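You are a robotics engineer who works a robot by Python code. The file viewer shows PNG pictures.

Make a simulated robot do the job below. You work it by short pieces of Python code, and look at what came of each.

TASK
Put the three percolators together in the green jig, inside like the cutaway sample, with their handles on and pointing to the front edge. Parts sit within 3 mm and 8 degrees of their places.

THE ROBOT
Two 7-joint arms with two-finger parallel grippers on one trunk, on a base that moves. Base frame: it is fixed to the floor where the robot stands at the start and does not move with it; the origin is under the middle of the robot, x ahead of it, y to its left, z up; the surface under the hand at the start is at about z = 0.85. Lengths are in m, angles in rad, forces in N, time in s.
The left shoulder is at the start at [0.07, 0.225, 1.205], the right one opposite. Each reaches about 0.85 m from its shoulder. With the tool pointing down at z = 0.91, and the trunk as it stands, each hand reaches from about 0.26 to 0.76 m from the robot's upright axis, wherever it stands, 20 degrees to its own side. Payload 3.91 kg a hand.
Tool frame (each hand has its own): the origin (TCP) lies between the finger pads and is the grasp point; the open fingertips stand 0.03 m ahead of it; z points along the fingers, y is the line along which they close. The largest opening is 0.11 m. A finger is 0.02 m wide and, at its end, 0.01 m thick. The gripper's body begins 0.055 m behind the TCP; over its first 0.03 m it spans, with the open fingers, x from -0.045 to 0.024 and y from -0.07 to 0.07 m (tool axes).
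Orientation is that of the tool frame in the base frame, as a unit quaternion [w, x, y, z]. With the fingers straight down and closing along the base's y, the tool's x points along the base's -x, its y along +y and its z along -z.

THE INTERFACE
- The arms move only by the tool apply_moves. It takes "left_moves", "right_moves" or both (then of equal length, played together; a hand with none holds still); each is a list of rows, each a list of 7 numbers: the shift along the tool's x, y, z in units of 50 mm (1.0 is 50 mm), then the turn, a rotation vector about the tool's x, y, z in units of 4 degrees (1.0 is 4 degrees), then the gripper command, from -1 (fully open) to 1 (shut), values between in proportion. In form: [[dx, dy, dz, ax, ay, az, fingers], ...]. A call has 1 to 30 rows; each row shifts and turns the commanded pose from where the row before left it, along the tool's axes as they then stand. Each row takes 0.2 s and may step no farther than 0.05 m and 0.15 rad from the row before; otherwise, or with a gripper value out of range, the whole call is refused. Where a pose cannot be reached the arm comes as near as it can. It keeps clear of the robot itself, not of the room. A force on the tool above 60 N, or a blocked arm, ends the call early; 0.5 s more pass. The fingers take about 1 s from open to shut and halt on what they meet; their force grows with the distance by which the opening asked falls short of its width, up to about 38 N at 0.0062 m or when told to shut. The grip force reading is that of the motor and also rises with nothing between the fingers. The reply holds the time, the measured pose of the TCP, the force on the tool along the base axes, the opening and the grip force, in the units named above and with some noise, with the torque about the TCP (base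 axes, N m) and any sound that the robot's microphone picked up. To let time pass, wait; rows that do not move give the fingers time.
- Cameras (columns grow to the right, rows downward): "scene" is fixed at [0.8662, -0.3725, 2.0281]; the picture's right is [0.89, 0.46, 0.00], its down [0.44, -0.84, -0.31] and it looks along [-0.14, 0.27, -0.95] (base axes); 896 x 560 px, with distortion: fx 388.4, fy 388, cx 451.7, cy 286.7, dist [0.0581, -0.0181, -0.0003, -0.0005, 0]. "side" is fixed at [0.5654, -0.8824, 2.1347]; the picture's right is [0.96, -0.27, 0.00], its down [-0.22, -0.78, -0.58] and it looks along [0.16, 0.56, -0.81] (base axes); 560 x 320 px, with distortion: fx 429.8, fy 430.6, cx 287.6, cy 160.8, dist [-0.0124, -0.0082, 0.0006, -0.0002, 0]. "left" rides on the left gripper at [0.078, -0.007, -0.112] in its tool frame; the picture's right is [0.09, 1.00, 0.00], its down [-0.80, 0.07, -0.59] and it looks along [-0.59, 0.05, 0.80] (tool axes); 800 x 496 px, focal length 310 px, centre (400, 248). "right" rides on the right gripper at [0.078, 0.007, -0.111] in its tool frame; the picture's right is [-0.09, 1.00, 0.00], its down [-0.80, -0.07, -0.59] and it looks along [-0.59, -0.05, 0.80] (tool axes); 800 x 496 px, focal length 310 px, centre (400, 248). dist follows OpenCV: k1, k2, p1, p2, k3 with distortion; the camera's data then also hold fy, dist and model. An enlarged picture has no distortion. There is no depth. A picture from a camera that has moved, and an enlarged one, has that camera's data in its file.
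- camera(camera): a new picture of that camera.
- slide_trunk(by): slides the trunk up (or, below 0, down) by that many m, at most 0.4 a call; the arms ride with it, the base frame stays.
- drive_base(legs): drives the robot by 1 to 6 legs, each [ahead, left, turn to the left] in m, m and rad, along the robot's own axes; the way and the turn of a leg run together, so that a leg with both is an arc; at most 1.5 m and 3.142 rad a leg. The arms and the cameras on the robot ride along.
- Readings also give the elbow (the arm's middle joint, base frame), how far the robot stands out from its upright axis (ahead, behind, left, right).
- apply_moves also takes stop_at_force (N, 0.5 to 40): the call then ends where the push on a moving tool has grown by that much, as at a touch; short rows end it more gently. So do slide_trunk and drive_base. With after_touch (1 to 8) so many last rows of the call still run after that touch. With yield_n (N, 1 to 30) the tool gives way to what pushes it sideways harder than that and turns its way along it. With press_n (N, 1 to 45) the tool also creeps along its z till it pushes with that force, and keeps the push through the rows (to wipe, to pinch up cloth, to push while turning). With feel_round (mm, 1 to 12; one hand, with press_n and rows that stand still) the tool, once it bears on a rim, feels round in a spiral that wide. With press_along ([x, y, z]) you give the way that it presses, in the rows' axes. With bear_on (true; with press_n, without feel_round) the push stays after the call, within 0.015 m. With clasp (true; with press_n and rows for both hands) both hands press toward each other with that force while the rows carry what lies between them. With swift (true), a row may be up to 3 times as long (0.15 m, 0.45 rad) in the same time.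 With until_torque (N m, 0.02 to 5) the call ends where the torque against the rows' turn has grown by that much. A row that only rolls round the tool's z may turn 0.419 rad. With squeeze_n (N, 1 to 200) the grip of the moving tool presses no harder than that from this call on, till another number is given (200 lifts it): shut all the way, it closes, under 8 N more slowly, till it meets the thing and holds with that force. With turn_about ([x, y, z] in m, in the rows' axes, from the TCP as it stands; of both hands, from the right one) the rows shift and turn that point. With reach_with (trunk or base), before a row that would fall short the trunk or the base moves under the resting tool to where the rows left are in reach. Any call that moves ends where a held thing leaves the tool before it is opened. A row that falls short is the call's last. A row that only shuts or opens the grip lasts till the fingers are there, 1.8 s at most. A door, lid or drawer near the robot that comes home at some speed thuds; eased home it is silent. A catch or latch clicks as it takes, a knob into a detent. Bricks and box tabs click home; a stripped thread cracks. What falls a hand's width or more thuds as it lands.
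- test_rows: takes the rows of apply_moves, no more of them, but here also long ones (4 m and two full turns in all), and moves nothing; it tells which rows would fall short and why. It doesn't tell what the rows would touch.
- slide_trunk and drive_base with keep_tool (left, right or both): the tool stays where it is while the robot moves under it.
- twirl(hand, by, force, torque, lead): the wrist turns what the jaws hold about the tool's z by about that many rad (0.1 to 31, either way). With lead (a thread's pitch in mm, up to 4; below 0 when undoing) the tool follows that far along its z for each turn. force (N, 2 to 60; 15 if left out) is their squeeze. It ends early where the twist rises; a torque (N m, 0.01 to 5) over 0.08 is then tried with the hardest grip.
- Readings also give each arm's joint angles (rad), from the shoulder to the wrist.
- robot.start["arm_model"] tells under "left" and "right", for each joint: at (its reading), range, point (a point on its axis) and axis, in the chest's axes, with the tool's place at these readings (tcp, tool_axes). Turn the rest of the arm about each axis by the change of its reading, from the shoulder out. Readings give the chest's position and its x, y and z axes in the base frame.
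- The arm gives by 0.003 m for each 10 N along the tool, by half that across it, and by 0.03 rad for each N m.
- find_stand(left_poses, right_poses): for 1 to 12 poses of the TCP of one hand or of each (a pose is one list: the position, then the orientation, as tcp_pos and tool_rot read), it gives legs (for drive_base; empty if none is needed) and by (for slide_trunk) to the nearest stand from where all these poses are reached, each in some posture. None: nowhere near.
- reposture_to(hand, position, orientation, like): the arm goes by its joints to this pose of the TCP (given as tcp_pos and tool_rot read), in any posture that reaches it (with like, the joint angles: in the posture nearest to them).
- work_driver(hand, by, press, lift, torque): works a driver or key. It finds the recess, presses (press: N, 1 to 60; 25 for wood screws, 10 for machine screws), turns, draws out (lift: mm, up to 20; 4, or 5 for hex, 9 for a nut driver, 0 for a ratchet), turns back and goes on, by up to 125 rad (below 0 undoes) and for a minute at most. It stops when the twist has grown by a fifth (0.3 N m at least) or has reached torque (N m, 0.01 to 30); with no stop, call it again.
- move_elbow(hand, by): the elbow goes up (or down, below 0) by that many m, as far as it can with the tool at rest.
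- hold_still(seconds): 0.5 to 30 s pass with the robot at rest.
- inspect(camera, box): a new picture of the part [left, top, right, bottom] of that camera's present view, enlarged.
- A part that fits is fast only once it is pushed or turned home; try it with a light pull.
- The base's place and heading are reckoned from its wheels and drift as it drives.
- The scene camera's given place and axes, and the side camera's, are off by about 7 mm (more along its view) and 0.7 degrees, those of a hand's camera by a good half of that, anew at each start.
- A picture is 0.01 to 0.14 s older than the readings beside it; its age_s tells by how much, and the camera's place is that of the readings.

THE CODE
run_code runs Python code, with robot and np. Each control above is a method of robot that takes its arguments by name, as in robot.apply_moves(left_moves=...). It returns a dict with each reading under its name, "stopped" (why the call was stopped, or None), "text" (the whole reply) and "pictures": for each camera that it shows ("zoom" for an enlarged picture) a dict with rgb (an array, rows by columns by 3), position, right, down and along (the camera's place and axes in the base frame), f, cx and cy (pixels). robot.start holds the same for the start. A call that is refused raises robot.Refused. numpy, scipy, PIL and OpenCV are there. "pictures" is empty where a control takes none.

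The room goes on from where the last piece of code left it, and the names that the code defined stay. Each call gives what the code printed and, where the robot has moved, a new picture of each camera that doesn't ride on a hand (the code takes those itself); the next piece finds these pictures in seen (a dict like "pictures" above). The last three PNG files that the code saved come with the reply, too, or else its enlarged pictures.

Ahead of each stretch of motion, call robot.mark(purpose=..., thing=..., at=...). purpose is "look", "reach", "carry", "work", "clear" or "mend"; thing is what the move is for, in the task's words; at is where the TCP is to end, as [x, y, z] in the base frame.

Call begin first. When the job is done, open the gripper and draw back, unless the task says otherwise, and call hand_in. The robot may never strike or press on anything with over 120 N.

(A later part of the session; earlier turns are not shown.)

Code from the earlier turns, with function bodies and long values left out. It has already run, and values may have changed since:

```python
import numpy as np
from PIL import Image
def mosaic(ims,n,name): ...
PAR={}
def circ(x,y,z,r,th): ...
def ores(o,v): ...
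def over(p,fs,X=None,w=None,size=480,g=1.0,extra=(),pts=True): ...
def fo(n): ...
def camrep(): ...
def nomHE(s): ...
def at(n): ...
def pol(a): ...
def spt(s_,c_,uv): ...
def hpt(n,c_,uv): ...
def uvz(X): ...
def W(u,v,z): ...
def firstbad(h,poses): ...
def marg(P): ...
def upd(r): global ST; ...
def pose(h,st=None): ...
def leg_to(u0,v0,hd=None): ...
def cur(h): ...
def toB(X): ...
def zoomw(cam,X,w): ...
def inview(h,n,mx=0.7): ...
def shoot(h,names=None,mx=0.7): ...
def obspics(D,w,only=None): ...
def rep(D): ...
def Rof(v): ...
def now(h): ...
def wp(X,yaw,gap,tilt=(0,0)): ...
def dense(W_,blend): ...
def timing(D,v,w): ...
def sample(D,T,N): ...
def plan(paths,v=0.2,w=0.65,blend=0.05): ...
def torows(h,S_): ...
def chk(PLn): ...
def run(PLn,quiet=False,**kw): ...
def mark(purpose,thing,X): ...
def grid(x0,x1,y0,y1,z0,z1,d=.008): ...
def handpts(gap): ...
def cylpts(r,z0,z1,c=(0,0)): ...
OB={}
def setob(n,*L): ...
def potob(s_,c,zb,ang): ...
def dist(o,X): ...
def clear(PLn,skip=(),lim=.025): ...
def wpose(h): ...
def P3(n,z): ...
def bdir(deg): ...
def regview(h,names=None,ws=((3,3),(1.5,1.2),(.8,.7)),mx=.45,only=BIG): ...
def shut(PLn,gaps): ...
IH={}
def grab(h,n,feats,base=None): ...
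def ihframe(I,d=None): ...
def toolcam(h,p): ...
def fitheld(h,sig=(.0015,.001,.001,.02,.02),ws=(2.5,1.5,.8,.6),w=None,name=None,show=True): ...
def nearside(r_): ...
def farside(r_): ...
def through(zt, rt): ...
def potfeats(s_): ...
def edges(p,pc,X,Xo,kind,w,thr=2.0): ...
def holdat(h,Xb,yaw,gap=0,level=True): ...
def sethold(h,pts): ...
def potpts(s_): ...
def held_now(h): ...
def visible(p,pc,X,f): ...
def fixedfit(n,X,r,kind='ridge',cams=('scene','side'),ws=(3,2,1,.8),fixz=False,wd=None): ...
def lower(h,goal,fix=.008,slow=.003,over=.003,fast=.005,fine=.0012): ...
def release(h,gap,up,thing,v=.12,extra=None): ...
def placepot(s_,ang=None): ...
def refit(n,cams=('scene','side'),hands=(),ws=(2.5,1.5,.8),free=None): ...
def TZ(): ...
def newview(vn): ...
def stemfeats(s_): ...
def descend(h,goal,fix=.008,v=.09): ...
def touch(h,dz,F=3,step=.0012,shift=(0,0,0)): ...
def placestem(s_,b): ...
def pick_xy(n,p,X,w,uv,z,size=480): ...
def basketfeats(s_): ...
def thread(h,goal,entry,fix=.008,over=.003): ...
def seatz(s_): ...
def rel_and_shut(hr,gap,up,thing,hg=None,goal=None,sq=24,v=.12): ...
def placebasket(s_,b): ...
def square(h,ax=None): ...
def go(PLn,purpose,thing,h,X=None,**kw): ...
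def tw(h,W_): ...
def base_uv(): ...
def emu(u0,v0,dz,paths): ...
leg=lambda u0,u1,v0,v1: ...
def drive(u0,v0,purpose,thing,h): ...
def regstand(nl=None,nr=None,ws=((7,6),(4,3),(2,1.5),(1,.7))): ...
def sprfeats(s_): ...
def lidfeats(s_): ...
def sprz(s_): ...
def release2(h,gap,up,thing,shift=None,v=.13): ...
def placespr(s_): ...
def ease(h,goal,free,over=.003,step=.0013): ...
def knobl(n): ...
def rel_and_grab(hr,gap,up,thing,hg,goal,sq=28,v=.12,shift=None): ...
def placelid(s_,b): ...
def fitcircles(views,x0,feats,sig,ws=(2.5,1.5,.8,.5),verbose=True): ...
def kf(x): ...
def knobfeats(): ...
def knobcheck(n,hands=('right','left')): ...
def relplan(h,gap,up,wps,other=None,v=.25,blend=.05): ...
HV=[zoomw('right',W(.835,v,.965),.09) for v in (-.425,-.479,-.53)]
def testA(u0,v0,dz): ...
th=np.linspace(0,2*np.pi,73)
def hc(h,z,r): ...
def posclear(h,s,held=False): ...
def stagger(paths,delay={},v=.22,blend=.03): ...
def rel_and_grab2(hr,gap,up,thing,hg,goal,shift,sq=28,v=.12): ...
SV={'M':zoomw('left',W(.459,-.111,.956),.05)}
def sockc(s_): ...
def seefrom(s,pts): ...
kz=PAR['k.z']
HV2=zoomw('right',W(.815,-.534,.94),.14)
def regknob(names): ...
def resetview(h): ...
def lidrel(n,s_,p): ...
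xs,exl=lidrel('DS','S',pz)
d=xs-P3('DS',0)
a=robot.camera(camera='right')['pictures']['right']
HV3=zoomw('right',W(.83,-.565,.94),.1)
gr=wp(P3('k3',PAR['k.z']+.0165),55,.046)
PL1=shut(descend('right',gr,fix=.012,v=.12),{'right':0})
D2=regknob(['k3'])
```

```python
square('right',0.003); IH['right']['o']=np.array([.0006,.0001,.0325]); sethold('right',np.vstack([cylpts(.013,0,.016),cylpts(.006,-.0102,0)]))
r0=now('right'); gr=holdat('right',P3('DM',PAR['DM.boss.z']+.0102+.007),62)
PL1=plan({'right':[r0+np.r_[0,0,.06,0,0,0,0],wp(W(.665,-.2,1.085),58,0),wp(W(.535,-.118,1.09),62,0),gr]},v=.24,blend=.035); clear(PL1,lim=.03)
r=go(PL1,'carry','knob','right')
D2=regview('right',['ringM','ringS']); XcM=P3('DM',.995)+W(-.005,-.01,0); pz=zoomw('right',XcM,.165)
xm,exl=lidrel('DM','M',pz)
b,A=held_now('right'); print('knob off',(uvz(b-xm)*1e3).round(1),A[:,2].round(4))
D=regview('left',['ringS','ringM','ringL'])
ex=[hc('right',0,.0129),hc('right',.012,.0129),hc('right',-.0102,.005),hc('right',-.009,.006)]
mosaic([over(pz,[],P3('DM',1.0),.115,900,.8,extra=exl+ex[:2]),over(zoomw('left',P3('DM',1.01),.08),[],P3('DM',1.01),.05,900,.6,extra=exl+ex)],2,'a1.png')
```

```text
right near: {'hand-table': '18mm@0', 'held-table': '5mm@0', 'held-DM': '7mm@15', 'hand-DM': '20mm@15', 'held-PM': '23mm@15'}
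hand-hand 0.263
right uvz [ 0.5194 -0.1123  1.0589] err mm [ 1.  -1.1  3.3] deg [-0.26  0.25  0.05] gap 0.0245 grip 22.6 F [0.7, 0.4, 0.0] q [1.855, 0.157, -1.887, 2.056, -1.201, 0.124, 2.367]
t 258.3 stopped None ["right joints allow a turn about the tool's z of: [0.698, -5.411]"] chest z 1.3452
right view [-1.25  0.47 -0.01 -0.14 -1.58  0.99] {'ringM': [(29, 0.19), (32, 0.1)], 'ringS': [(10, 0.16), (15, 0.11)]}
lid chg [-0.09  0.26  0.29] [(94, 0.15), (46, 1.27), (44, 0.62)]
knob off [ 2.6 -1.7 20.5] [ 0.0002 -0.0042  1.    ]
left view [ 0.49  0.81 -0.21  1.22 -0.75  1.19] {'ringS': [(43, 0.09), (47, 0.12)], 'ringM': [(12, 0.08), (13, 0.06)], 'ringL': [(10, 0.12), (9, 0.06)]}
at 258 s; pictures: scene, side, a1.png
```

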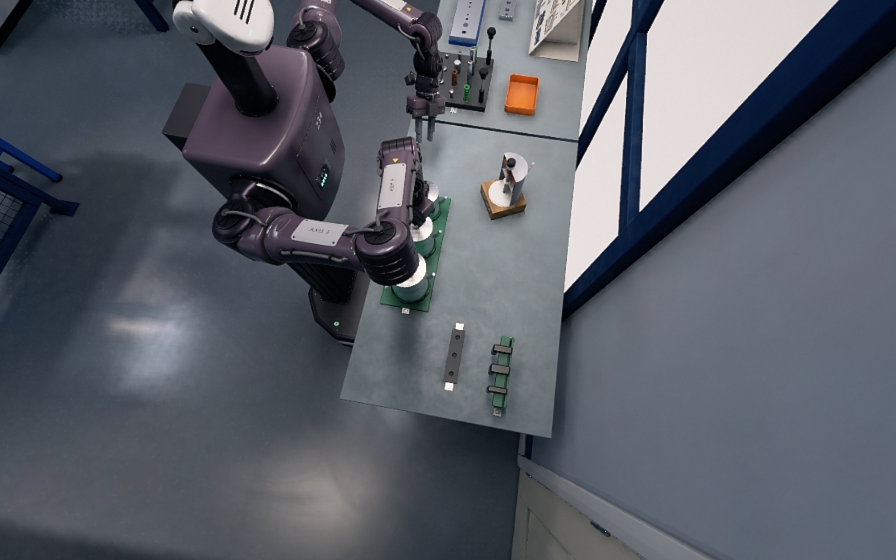

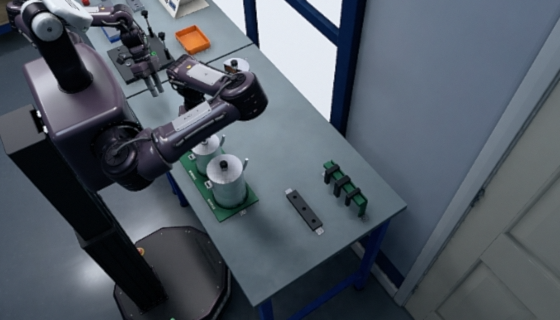

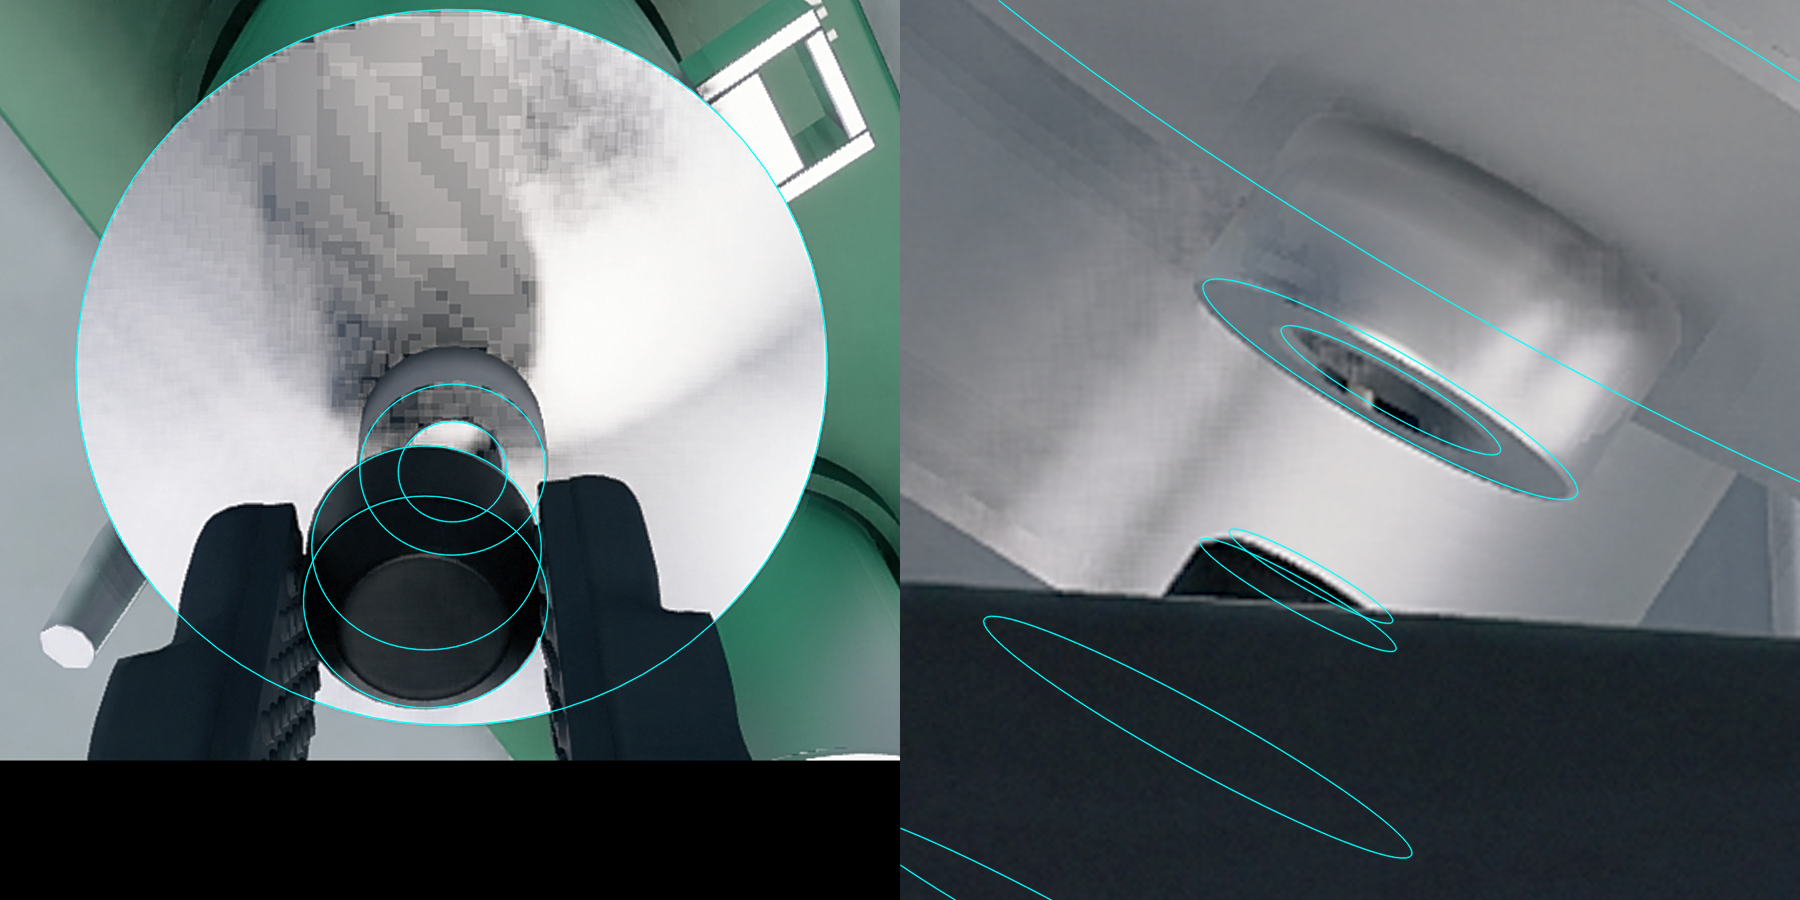

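```python
gr=holdat('right',xm+W(.0002,0,0),62)
PL1=ease('right',gr,free=.0098,over=.0065,step=.0013); print(len(PL1['right']))
r=go(PL1,'work','knob','right',X=gr,stop_at_force=20)
D2=regview('right',['ringM','ringS']); pz=zoomw('right',XcM,.165)
xm,exl=lidrel('DM','M',pz)
b,A=held_now('right'); print('knob off',(uvz(b-xm)*1e3).round(1),A[:,2].round(4),'lid-pot',(uvz(xm-P3('PM',PAR['PM.rim.z']+.0157))*1e3).round(1))
mosaic([over(pz,[],P3('DM',1.0),.115,800,.9,extra=exl[:1]+[hc('right',0,.0129),hc('right',.012,.0129)]),over(zoomw('left',P3('DM',1.01),.08),[],P3('DM',1.01),.05,800,.6)],2,'a1.png')
```

```text
17
right uvz [ 0.5176 -0.1092  1.0407] err mm [-0.9  1.7  8.3] deg [0.14 0.28 0.03] gap 0.0245 grip 22.9 F [0.5, -0.4, 2.0] q [1.813, 0.136, -1.916, 2.037, -1.183, 0.075, 2.354]
t 262.4 stopped stopped in row 17 (right hand): the force on the tool changed by as much as was asked; the commanded pose now lies on the row's line, as far along as the tool got ["right joints allow a turn about the tool's z of: [0.698, -4.887]", 'heard: snap', "stopped in row 17 (right hand): the force on the tool changed by as much as was asked; the commanded pose now lies on the row's line, as far along as the tool got"] chest z 1.3451
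right view [-0.94 -1.08  0.37  0.68 -0.76 -0.12] {'ringM': [(30, 0.13), (32, 0.07)], 'ringS': [(9, 0.12), (14, 0.08)]}
lid chg [-0.07  0.58  0.4 ] [(101, 0.13)]
knob off [-0.2  0.4  0.9] [ 0.0001 -0.0041  1.    ] lid-pot [-0.1 -0.4  0.4]
at 262 s; pictures: scene, side, a1.png
```

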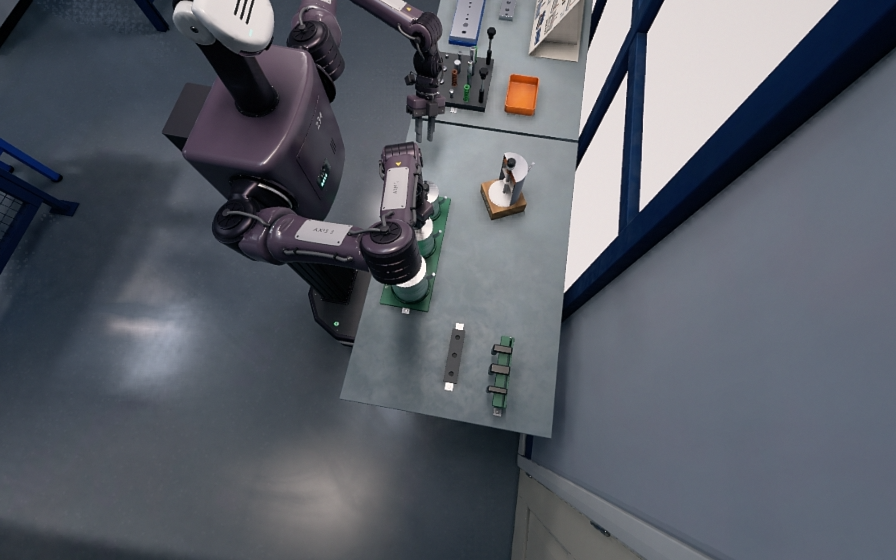

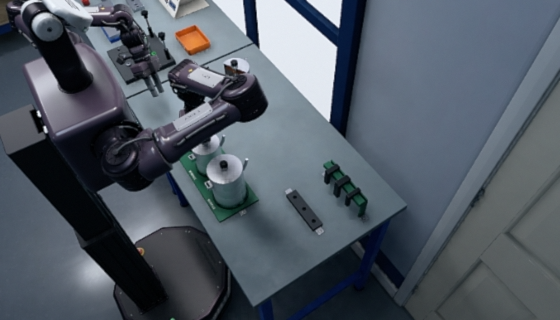

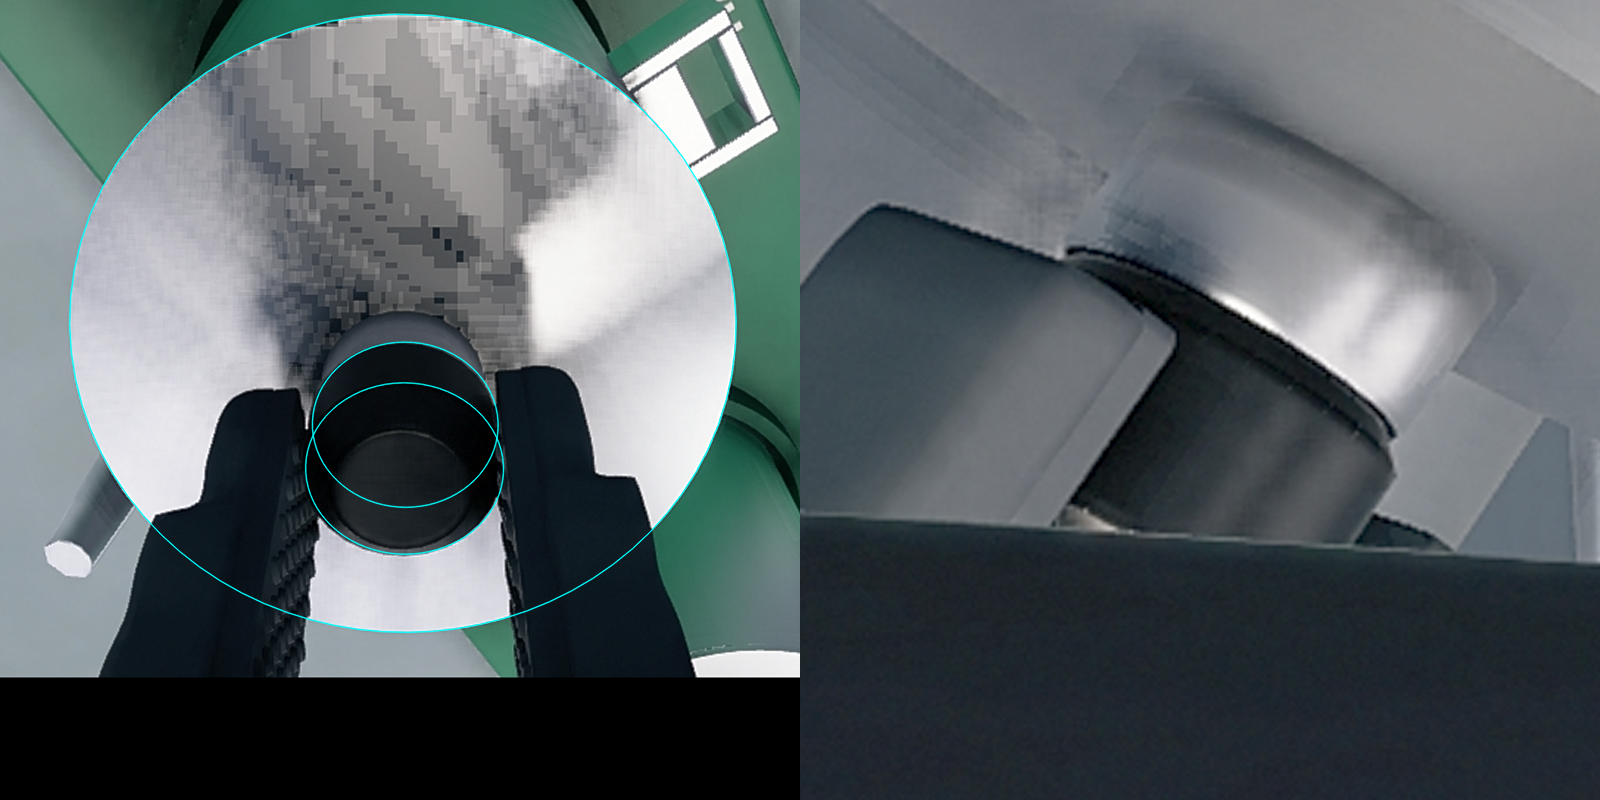

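```python
d=xm-P3('DM',0); PAR['DM.x']+=d[0]; PAR['DM.y']+=d[1]
r=release2('right',.04,.045,'knob'); OB['KM']=[('c',*at('DM'),.013,1.005,1.025)]
D2=regview('right',['ringM','ringS']); SV['M2']=zoomw('right',sockc('M'),.05); SV['S2']=zoomw('right',sockc('S'),.05)
D=regview('left',['ringS','ringM','ringL'])
for s_ in 'SML': SV[s_+'l']=zoomw('left',sockc(s_),.05)
SW={'S':.011,'M':.015,'L':.019}
def rect(c,u0,u1,v0,v1,z=0): return np.array([c+W(u,v,z) for u,v in((u0,v0),(u1,v0),(u1,v1),(u0,v1),(u0,v0))])
def sockw(s_,c=None):
    c=sockc(s_) if c is None else c; w=SW[s_]/2
    return [rect(c,-.0034,.0034,-w,w),rect(c,-.0059,.011,-w-.003,w+.003)]
mosaic([over(SV[k],[],sockc(k[0]),.036,600,.8,extra=sockw(k[0])) for k in('S','S2','Sl','M','M2','Ml')],3,'a1.png')
```

```text
right uvz [ 0.516  -0.1089  1.0855] err mm [-2.1  1.5  0.8] deg [ 0.15 -0.08  0.04] gap 0.0403 grip 0.1 F [0.3, -0.3, -0.1] q [1.951, 0.155, -1.869, 2.087, -1.18, 0.211, 2.398]
t 264.4 stopped None ["right joints allow a turn about the tool's z of: [0.698, -5.585]"] chest z 1.3452
right view [-1.76 -0.72 -0.09  0.42 -2.39  1.38] {'ringM': [(26, 0.13), (31, 0.14)], 'ringS': [(9, 0.14), (14, 0.11)]}
left view [ 0.49  0.79 -0.16  1.16 -0.89  1.36] {'ringS': [(43, 0.06), (47, 0.07)], 'ringM': [(13, 0.07), (13, 0.09)], 'ringL': [(8, 0.1), (9, 0.04)]}
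at 264 s; pictures: scene, side, a1.png
```

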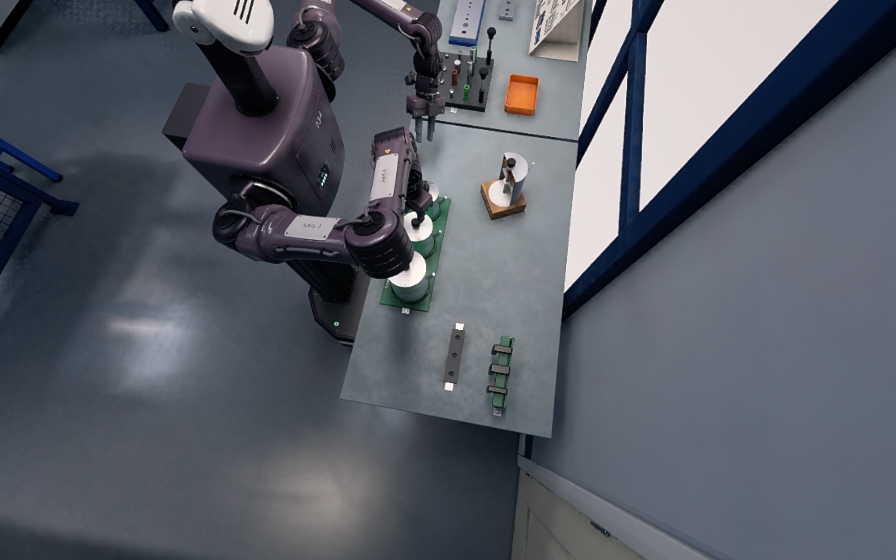

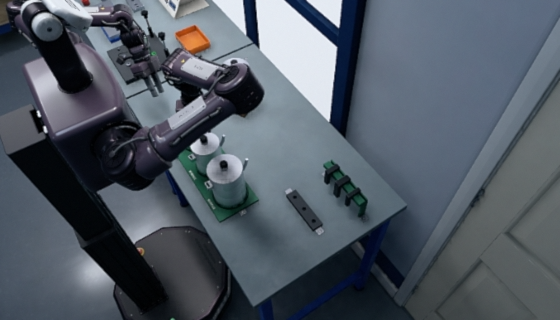

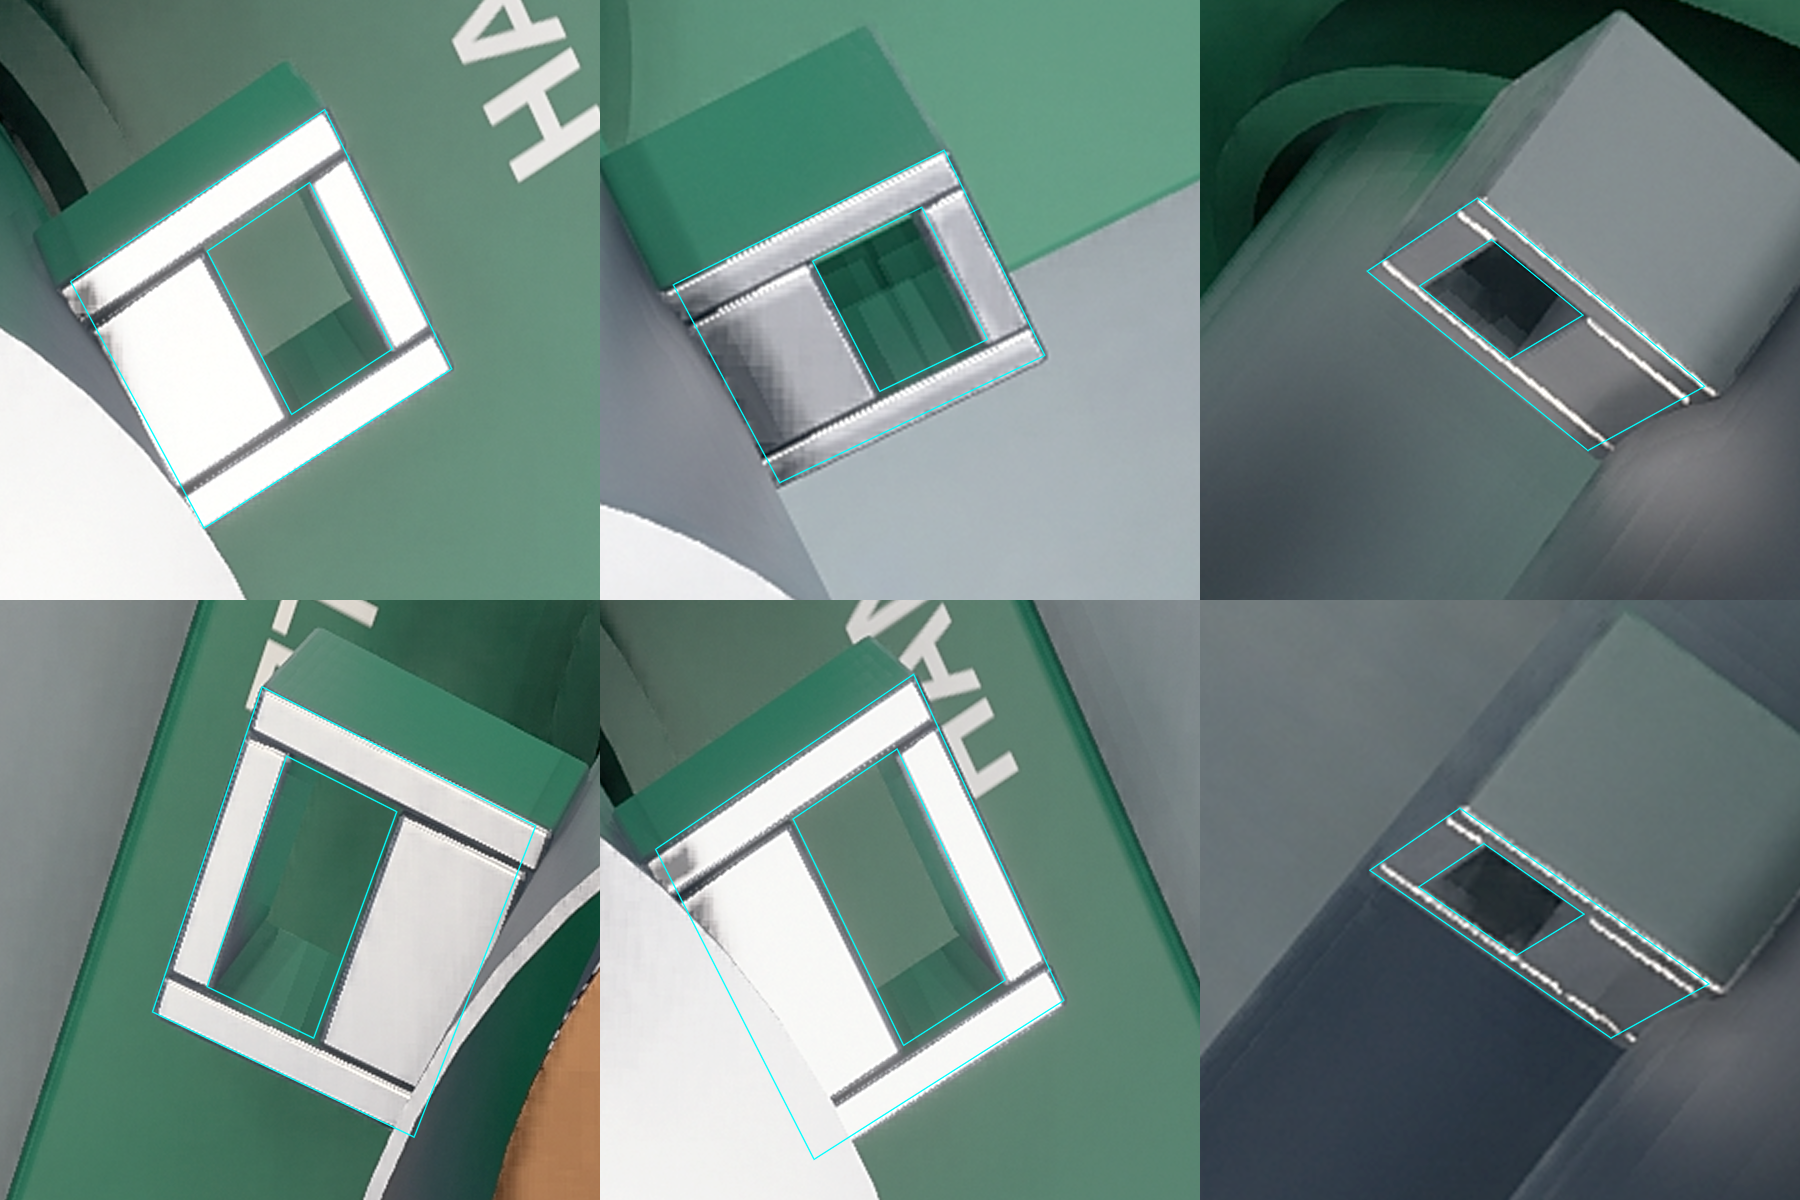

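```python
HP=dict(u0=.798,u1=.849,zr=.953,zt=.968,zg=.905,vS=-.5339,vL=-.4791,vM=-.4249,ru0=.817,ru1=.853,su0=.841,su1=.8475)
HW={'S':.018,'M':.022,'L':.026}
O0=np.zeros(3)
def hwire(s_,HP=HP):
    v=HP['v'+s_]; w=HW[s_]/2
    return [rect(O0,HP['u0'],HP['u1'],v-w,v+w,HP['zt']),rect(O0,HP['u0'],HP['u1'],v-w,v+w,HP['zr'])]
def rwire(HP=HP): return [np.array([W(u,v,HP['zr']) for v in np.linspace(-.574,-.384,12)]) for u in(HP['ru0'],HP['su0'],HP['su1'],HP['ru1'])]
sc_=zoomw('scene',W(.825,-.48,.95),.22); sd_=zoomw('side',W(.825,-.48,.95),.22)
allw=lambda HP=HP:sum([hwire(s_,HP) for s_ in 'SML'],[])+rwire(HP)
mosaic([over(HV2,[],W(.82,-.534,.95),.09,600,.55,extra=allw()),over(HV3,[],W(.83,-.565,.945),.07,600,.55,extra=allw()),over(HV[0],[],W(.84,-.425,.96),.07,600,.55,extra=allw()),over(HV[1],[],W(.84,-.479,.96),.07,600,.55,extra=allw()),over(sc_,[],W(.825,-.48,.96),.16,600,.55,extra=allw()),over(sd_,[],W(.825,-.48,.95),.16,600,.55,extra=allw())],3,'a1.png')
```

```text
at 264 s; pictures: a1.png
```

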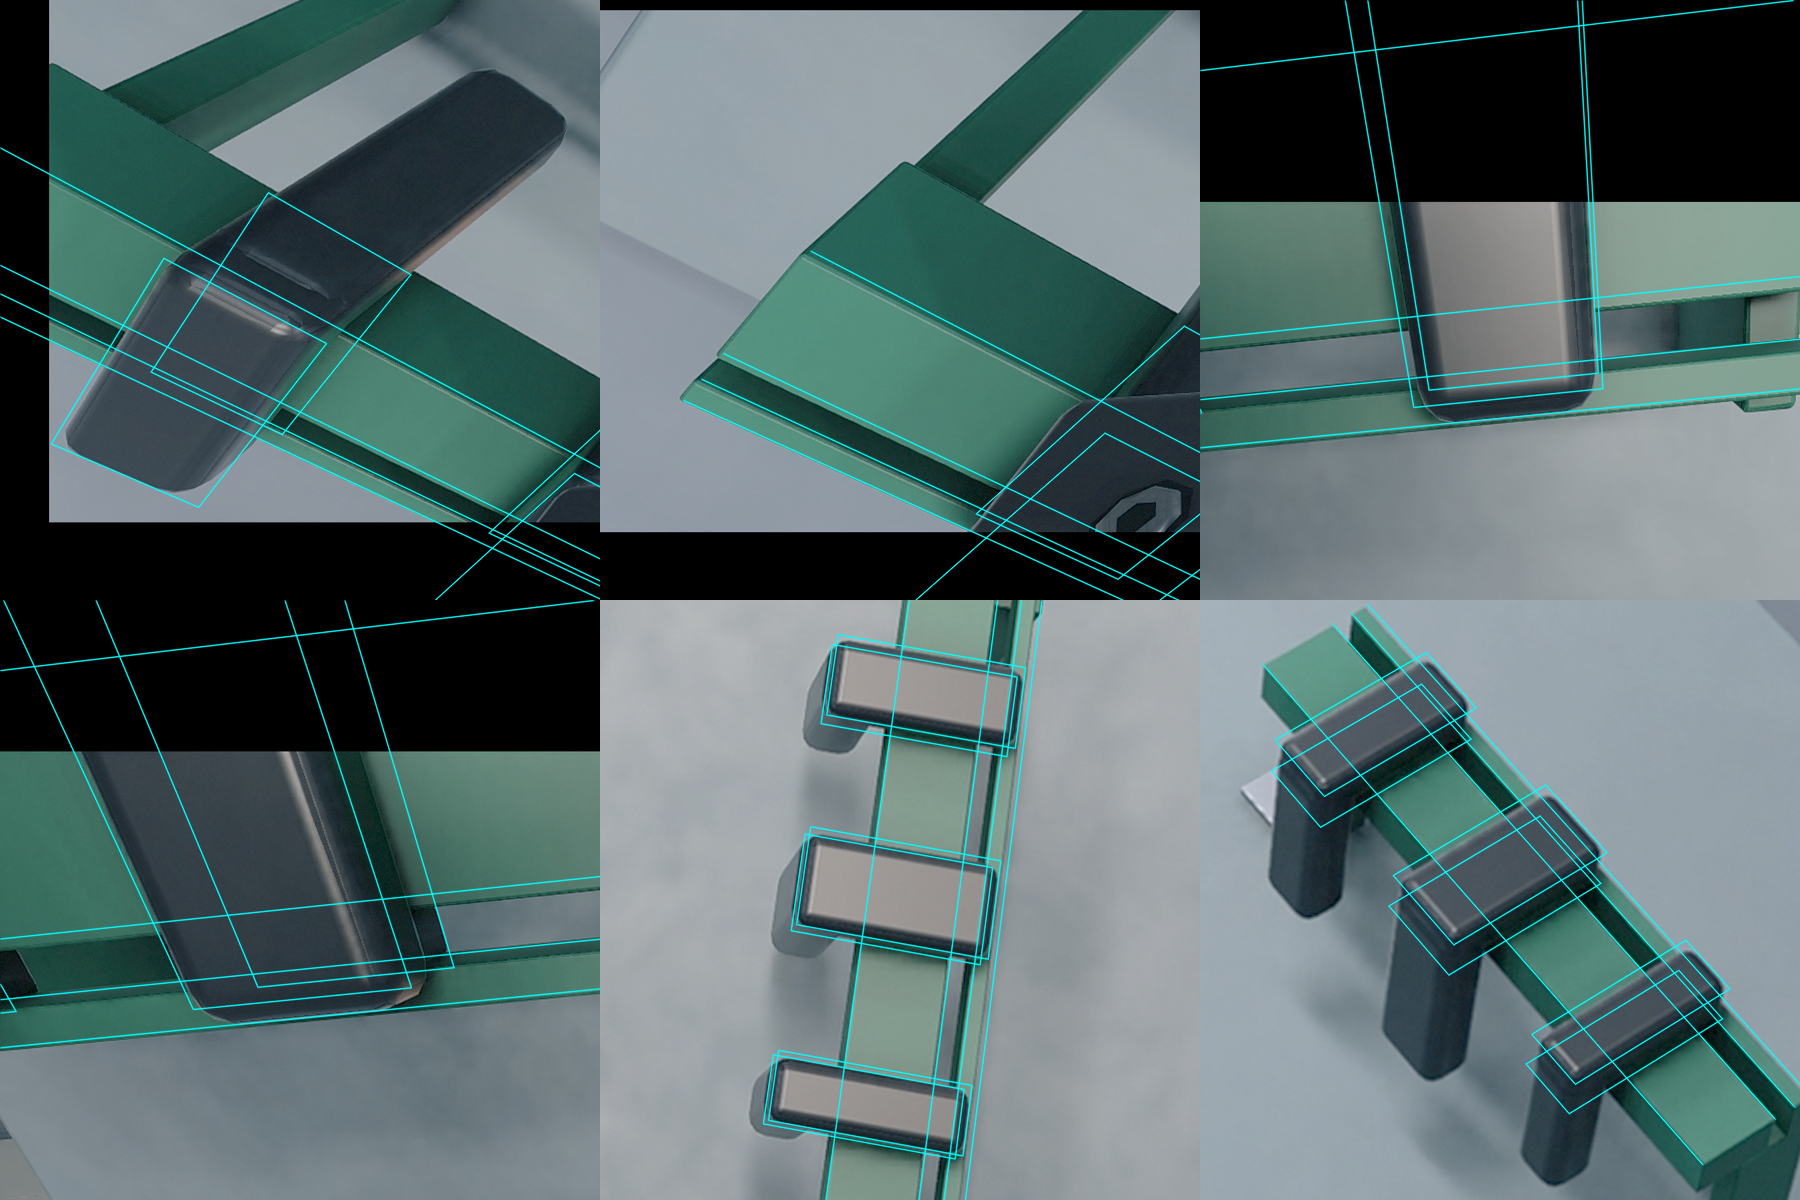

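```python
UT=.8447; GO=.005   # tongue u on the rack; grip this far in front of it
gr=wp(W(UT-GO,HP['vS'],1.022),180,.036)
PL1=plan({'right':[wp(W(.66,-.2,1.09),105,.036),wp(W(.82,-.5,1.065),170,.036),gr]},v=.24,w=.7,blend=.05); clear(PL1,lim=.04); chk(PL1)
cS=uvz(sockc('S')); print(cS,uvz(sockc('M')),uvz(sockc('L')))
base=[PL1['right'][len(PL1['right'])//2],gr]
print(tw('right',base+[wp(W(*p),180,.02) for p in [(UT-GO,HP['vS'],.985),(UT-GO,HP['vS'],1.03),(.74,-.42,1.07),(.62,-.06,1.09),(.47,-.01,1.09),(cS[0]-GO,cS[1],1.0),(cS[0]-GO,cS[1],.962)]]))
```

```text
right near: {'hand-KM': '30mm@1', 'hand-hL': '28mm@18', 'hand-hS': '25mm@18', 'hand-rack': '40mm@18'}
hand-hand 0.267
{'right': 18} every row is in reach
[0.4677 0.0188 0.9363] [ 0.4589 -0.1108  0.9562] [ 0.4517 -0.2549  0.9765]
every row is in reach
at 264 s; pictures: scene, side
```

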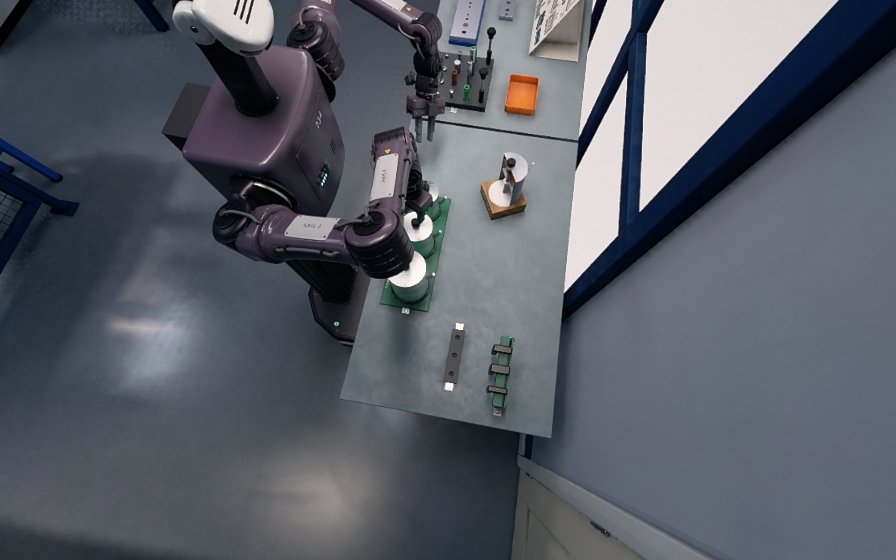

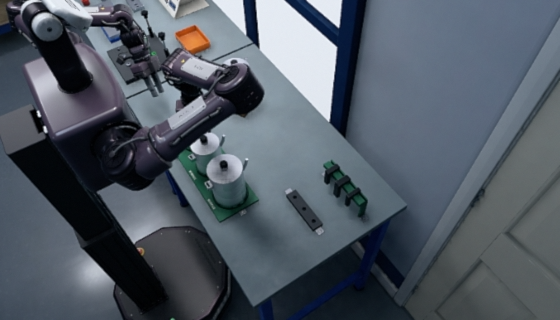

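```python
r=go(PL1,'reach','small handle','right')
a=robot.camera(camera='right')['pictures']['right']; Image.fromarray(a['rgb']).save('a2.png')
HA={s_:zoomw('right',W(.835,HP['v'+s_],.96),.09) for s_ in 'SLM'}
mosaic([over(HA[s_],[],W(.835,HP['v'+s_],.96),.06,900,.55,extra=allw()) for s_ in 'SL'],2,'a1.png')
```

```text
right uvz [ 0.8401 -0.531   1.0222] err mm [0.4 2.9 0.2] deg [-0.23 -0.33 -0.07] gap 0.0353 grip 0.2 F [-0.5, -0.3, 0.2] q [1.614, 0.396, -2.381, 0.494, -1.161, 0.696, -1.34]
t 269.1 stopped None ["right joints allow a turn about the tool's z of: [4.538, -1.745]"] chest z 1.347
at 269 s; pictures: scene, side, a2.png, a1.png
```

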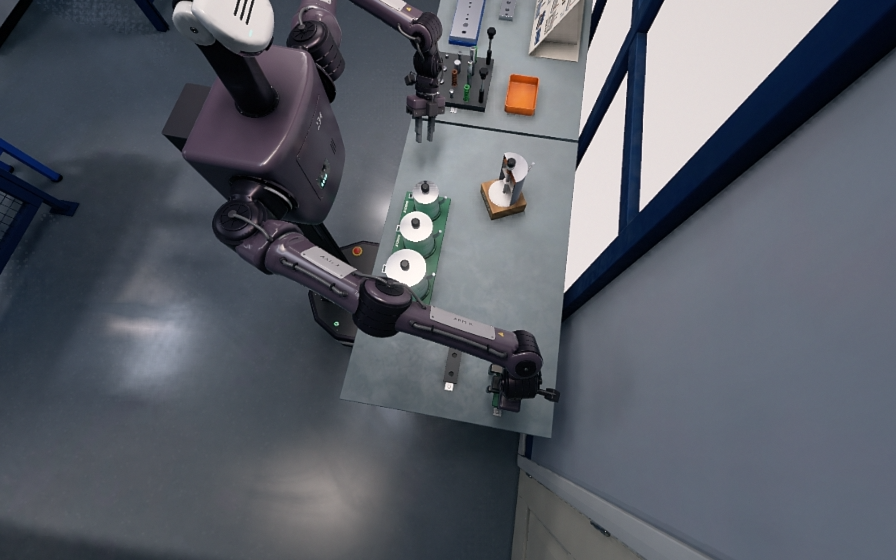

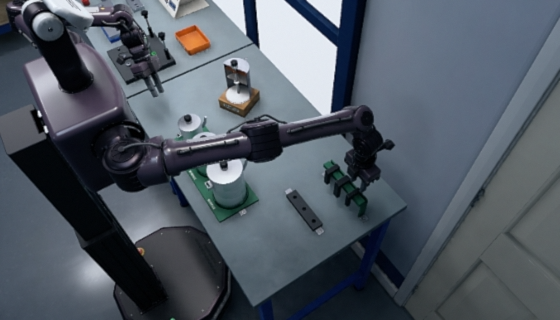

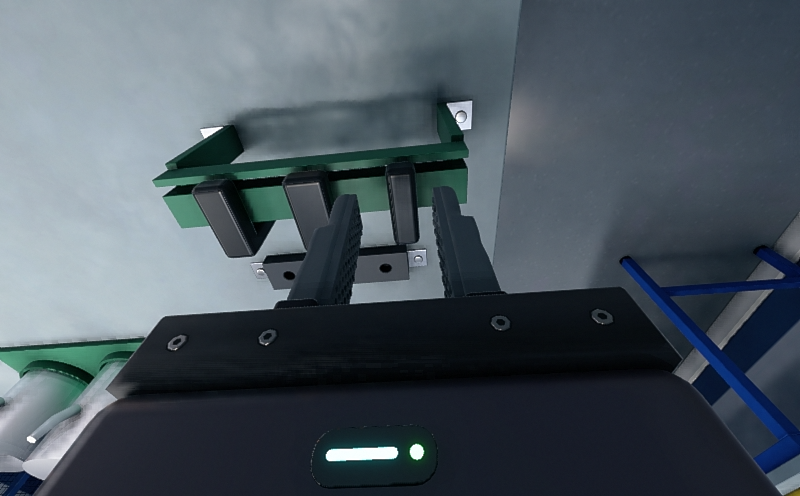

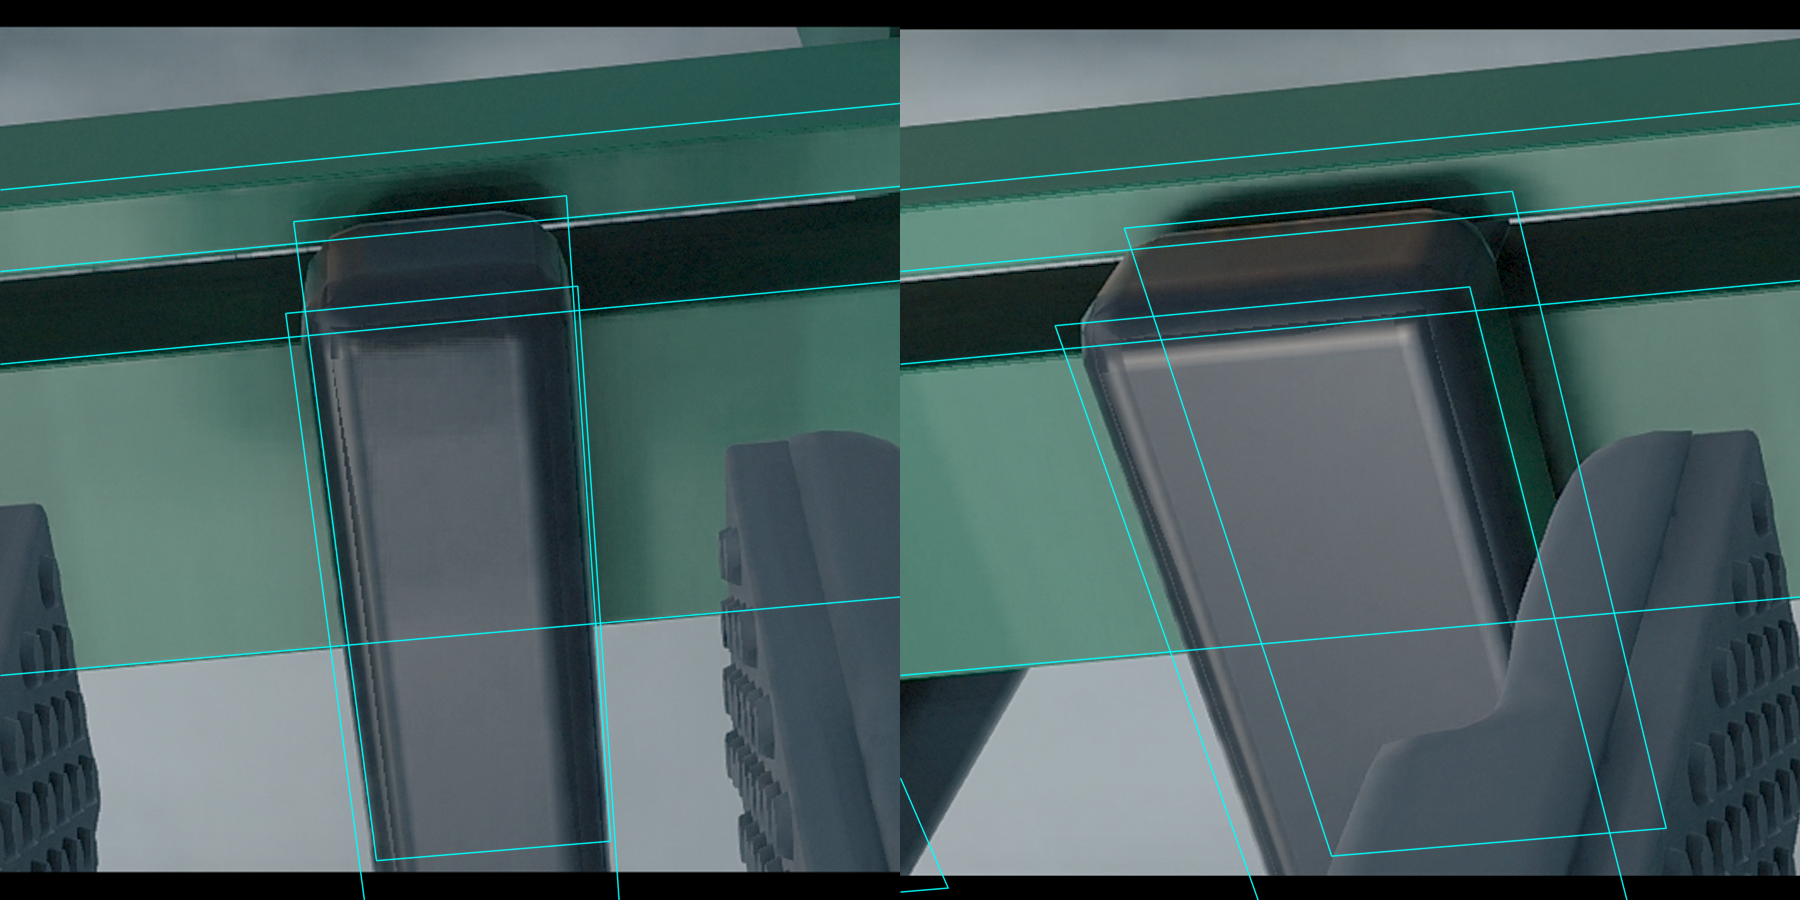

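```python
HA['all']=zoomw('right',W(.835,-.48,.95),.24)
HP.update(su0=.8406,su1=.8470,ru1=.8517,vS=-.5342); UT=.8438
gr=wp(W(UT-GO,HP['vS'],.9853),180,.036)
PL1=shut(descend('right',gr,fix=.012,v=.09),{'right':0})
r=go(PL1,'reach','small handle','right',squeeze_n=36)
HB={s_:zoomw('right',W(.835,HP['v'+s_],.96),.09) for s_ in 'SLM'}; HB['all']=zoomw('right',W(.835,-.48,.95),.24)
mosaic([over(HB[s_],[],W(.835,HP['v'+s_],.96),.06,900,.55,extra=allw()) for s_ in 'SM'],2,'a1.png')
Image.fromarray(robot.camera(camera='right')['pictures']['right']['rgb']).save('a2.png')
```

```text
right uvz [ 0.8366 -0.5356  0.9865] err mm [-2.2 -1.4  1.2] deg [ 0.14  0.18 -0.08] gap 0.0157 grip 37.6 F [-1.3, 0.9, 0.4] q [1.525, 0.375, -2.403, 0.424, -1.079, 0.731, -1.321]
t 271.6 stopped None ["right joints allow a turn about the tool's z of: [4.363, -1.745]"] chest z 1.347
at 272 s; pictures: scene, side, a1.png, a2.png
```

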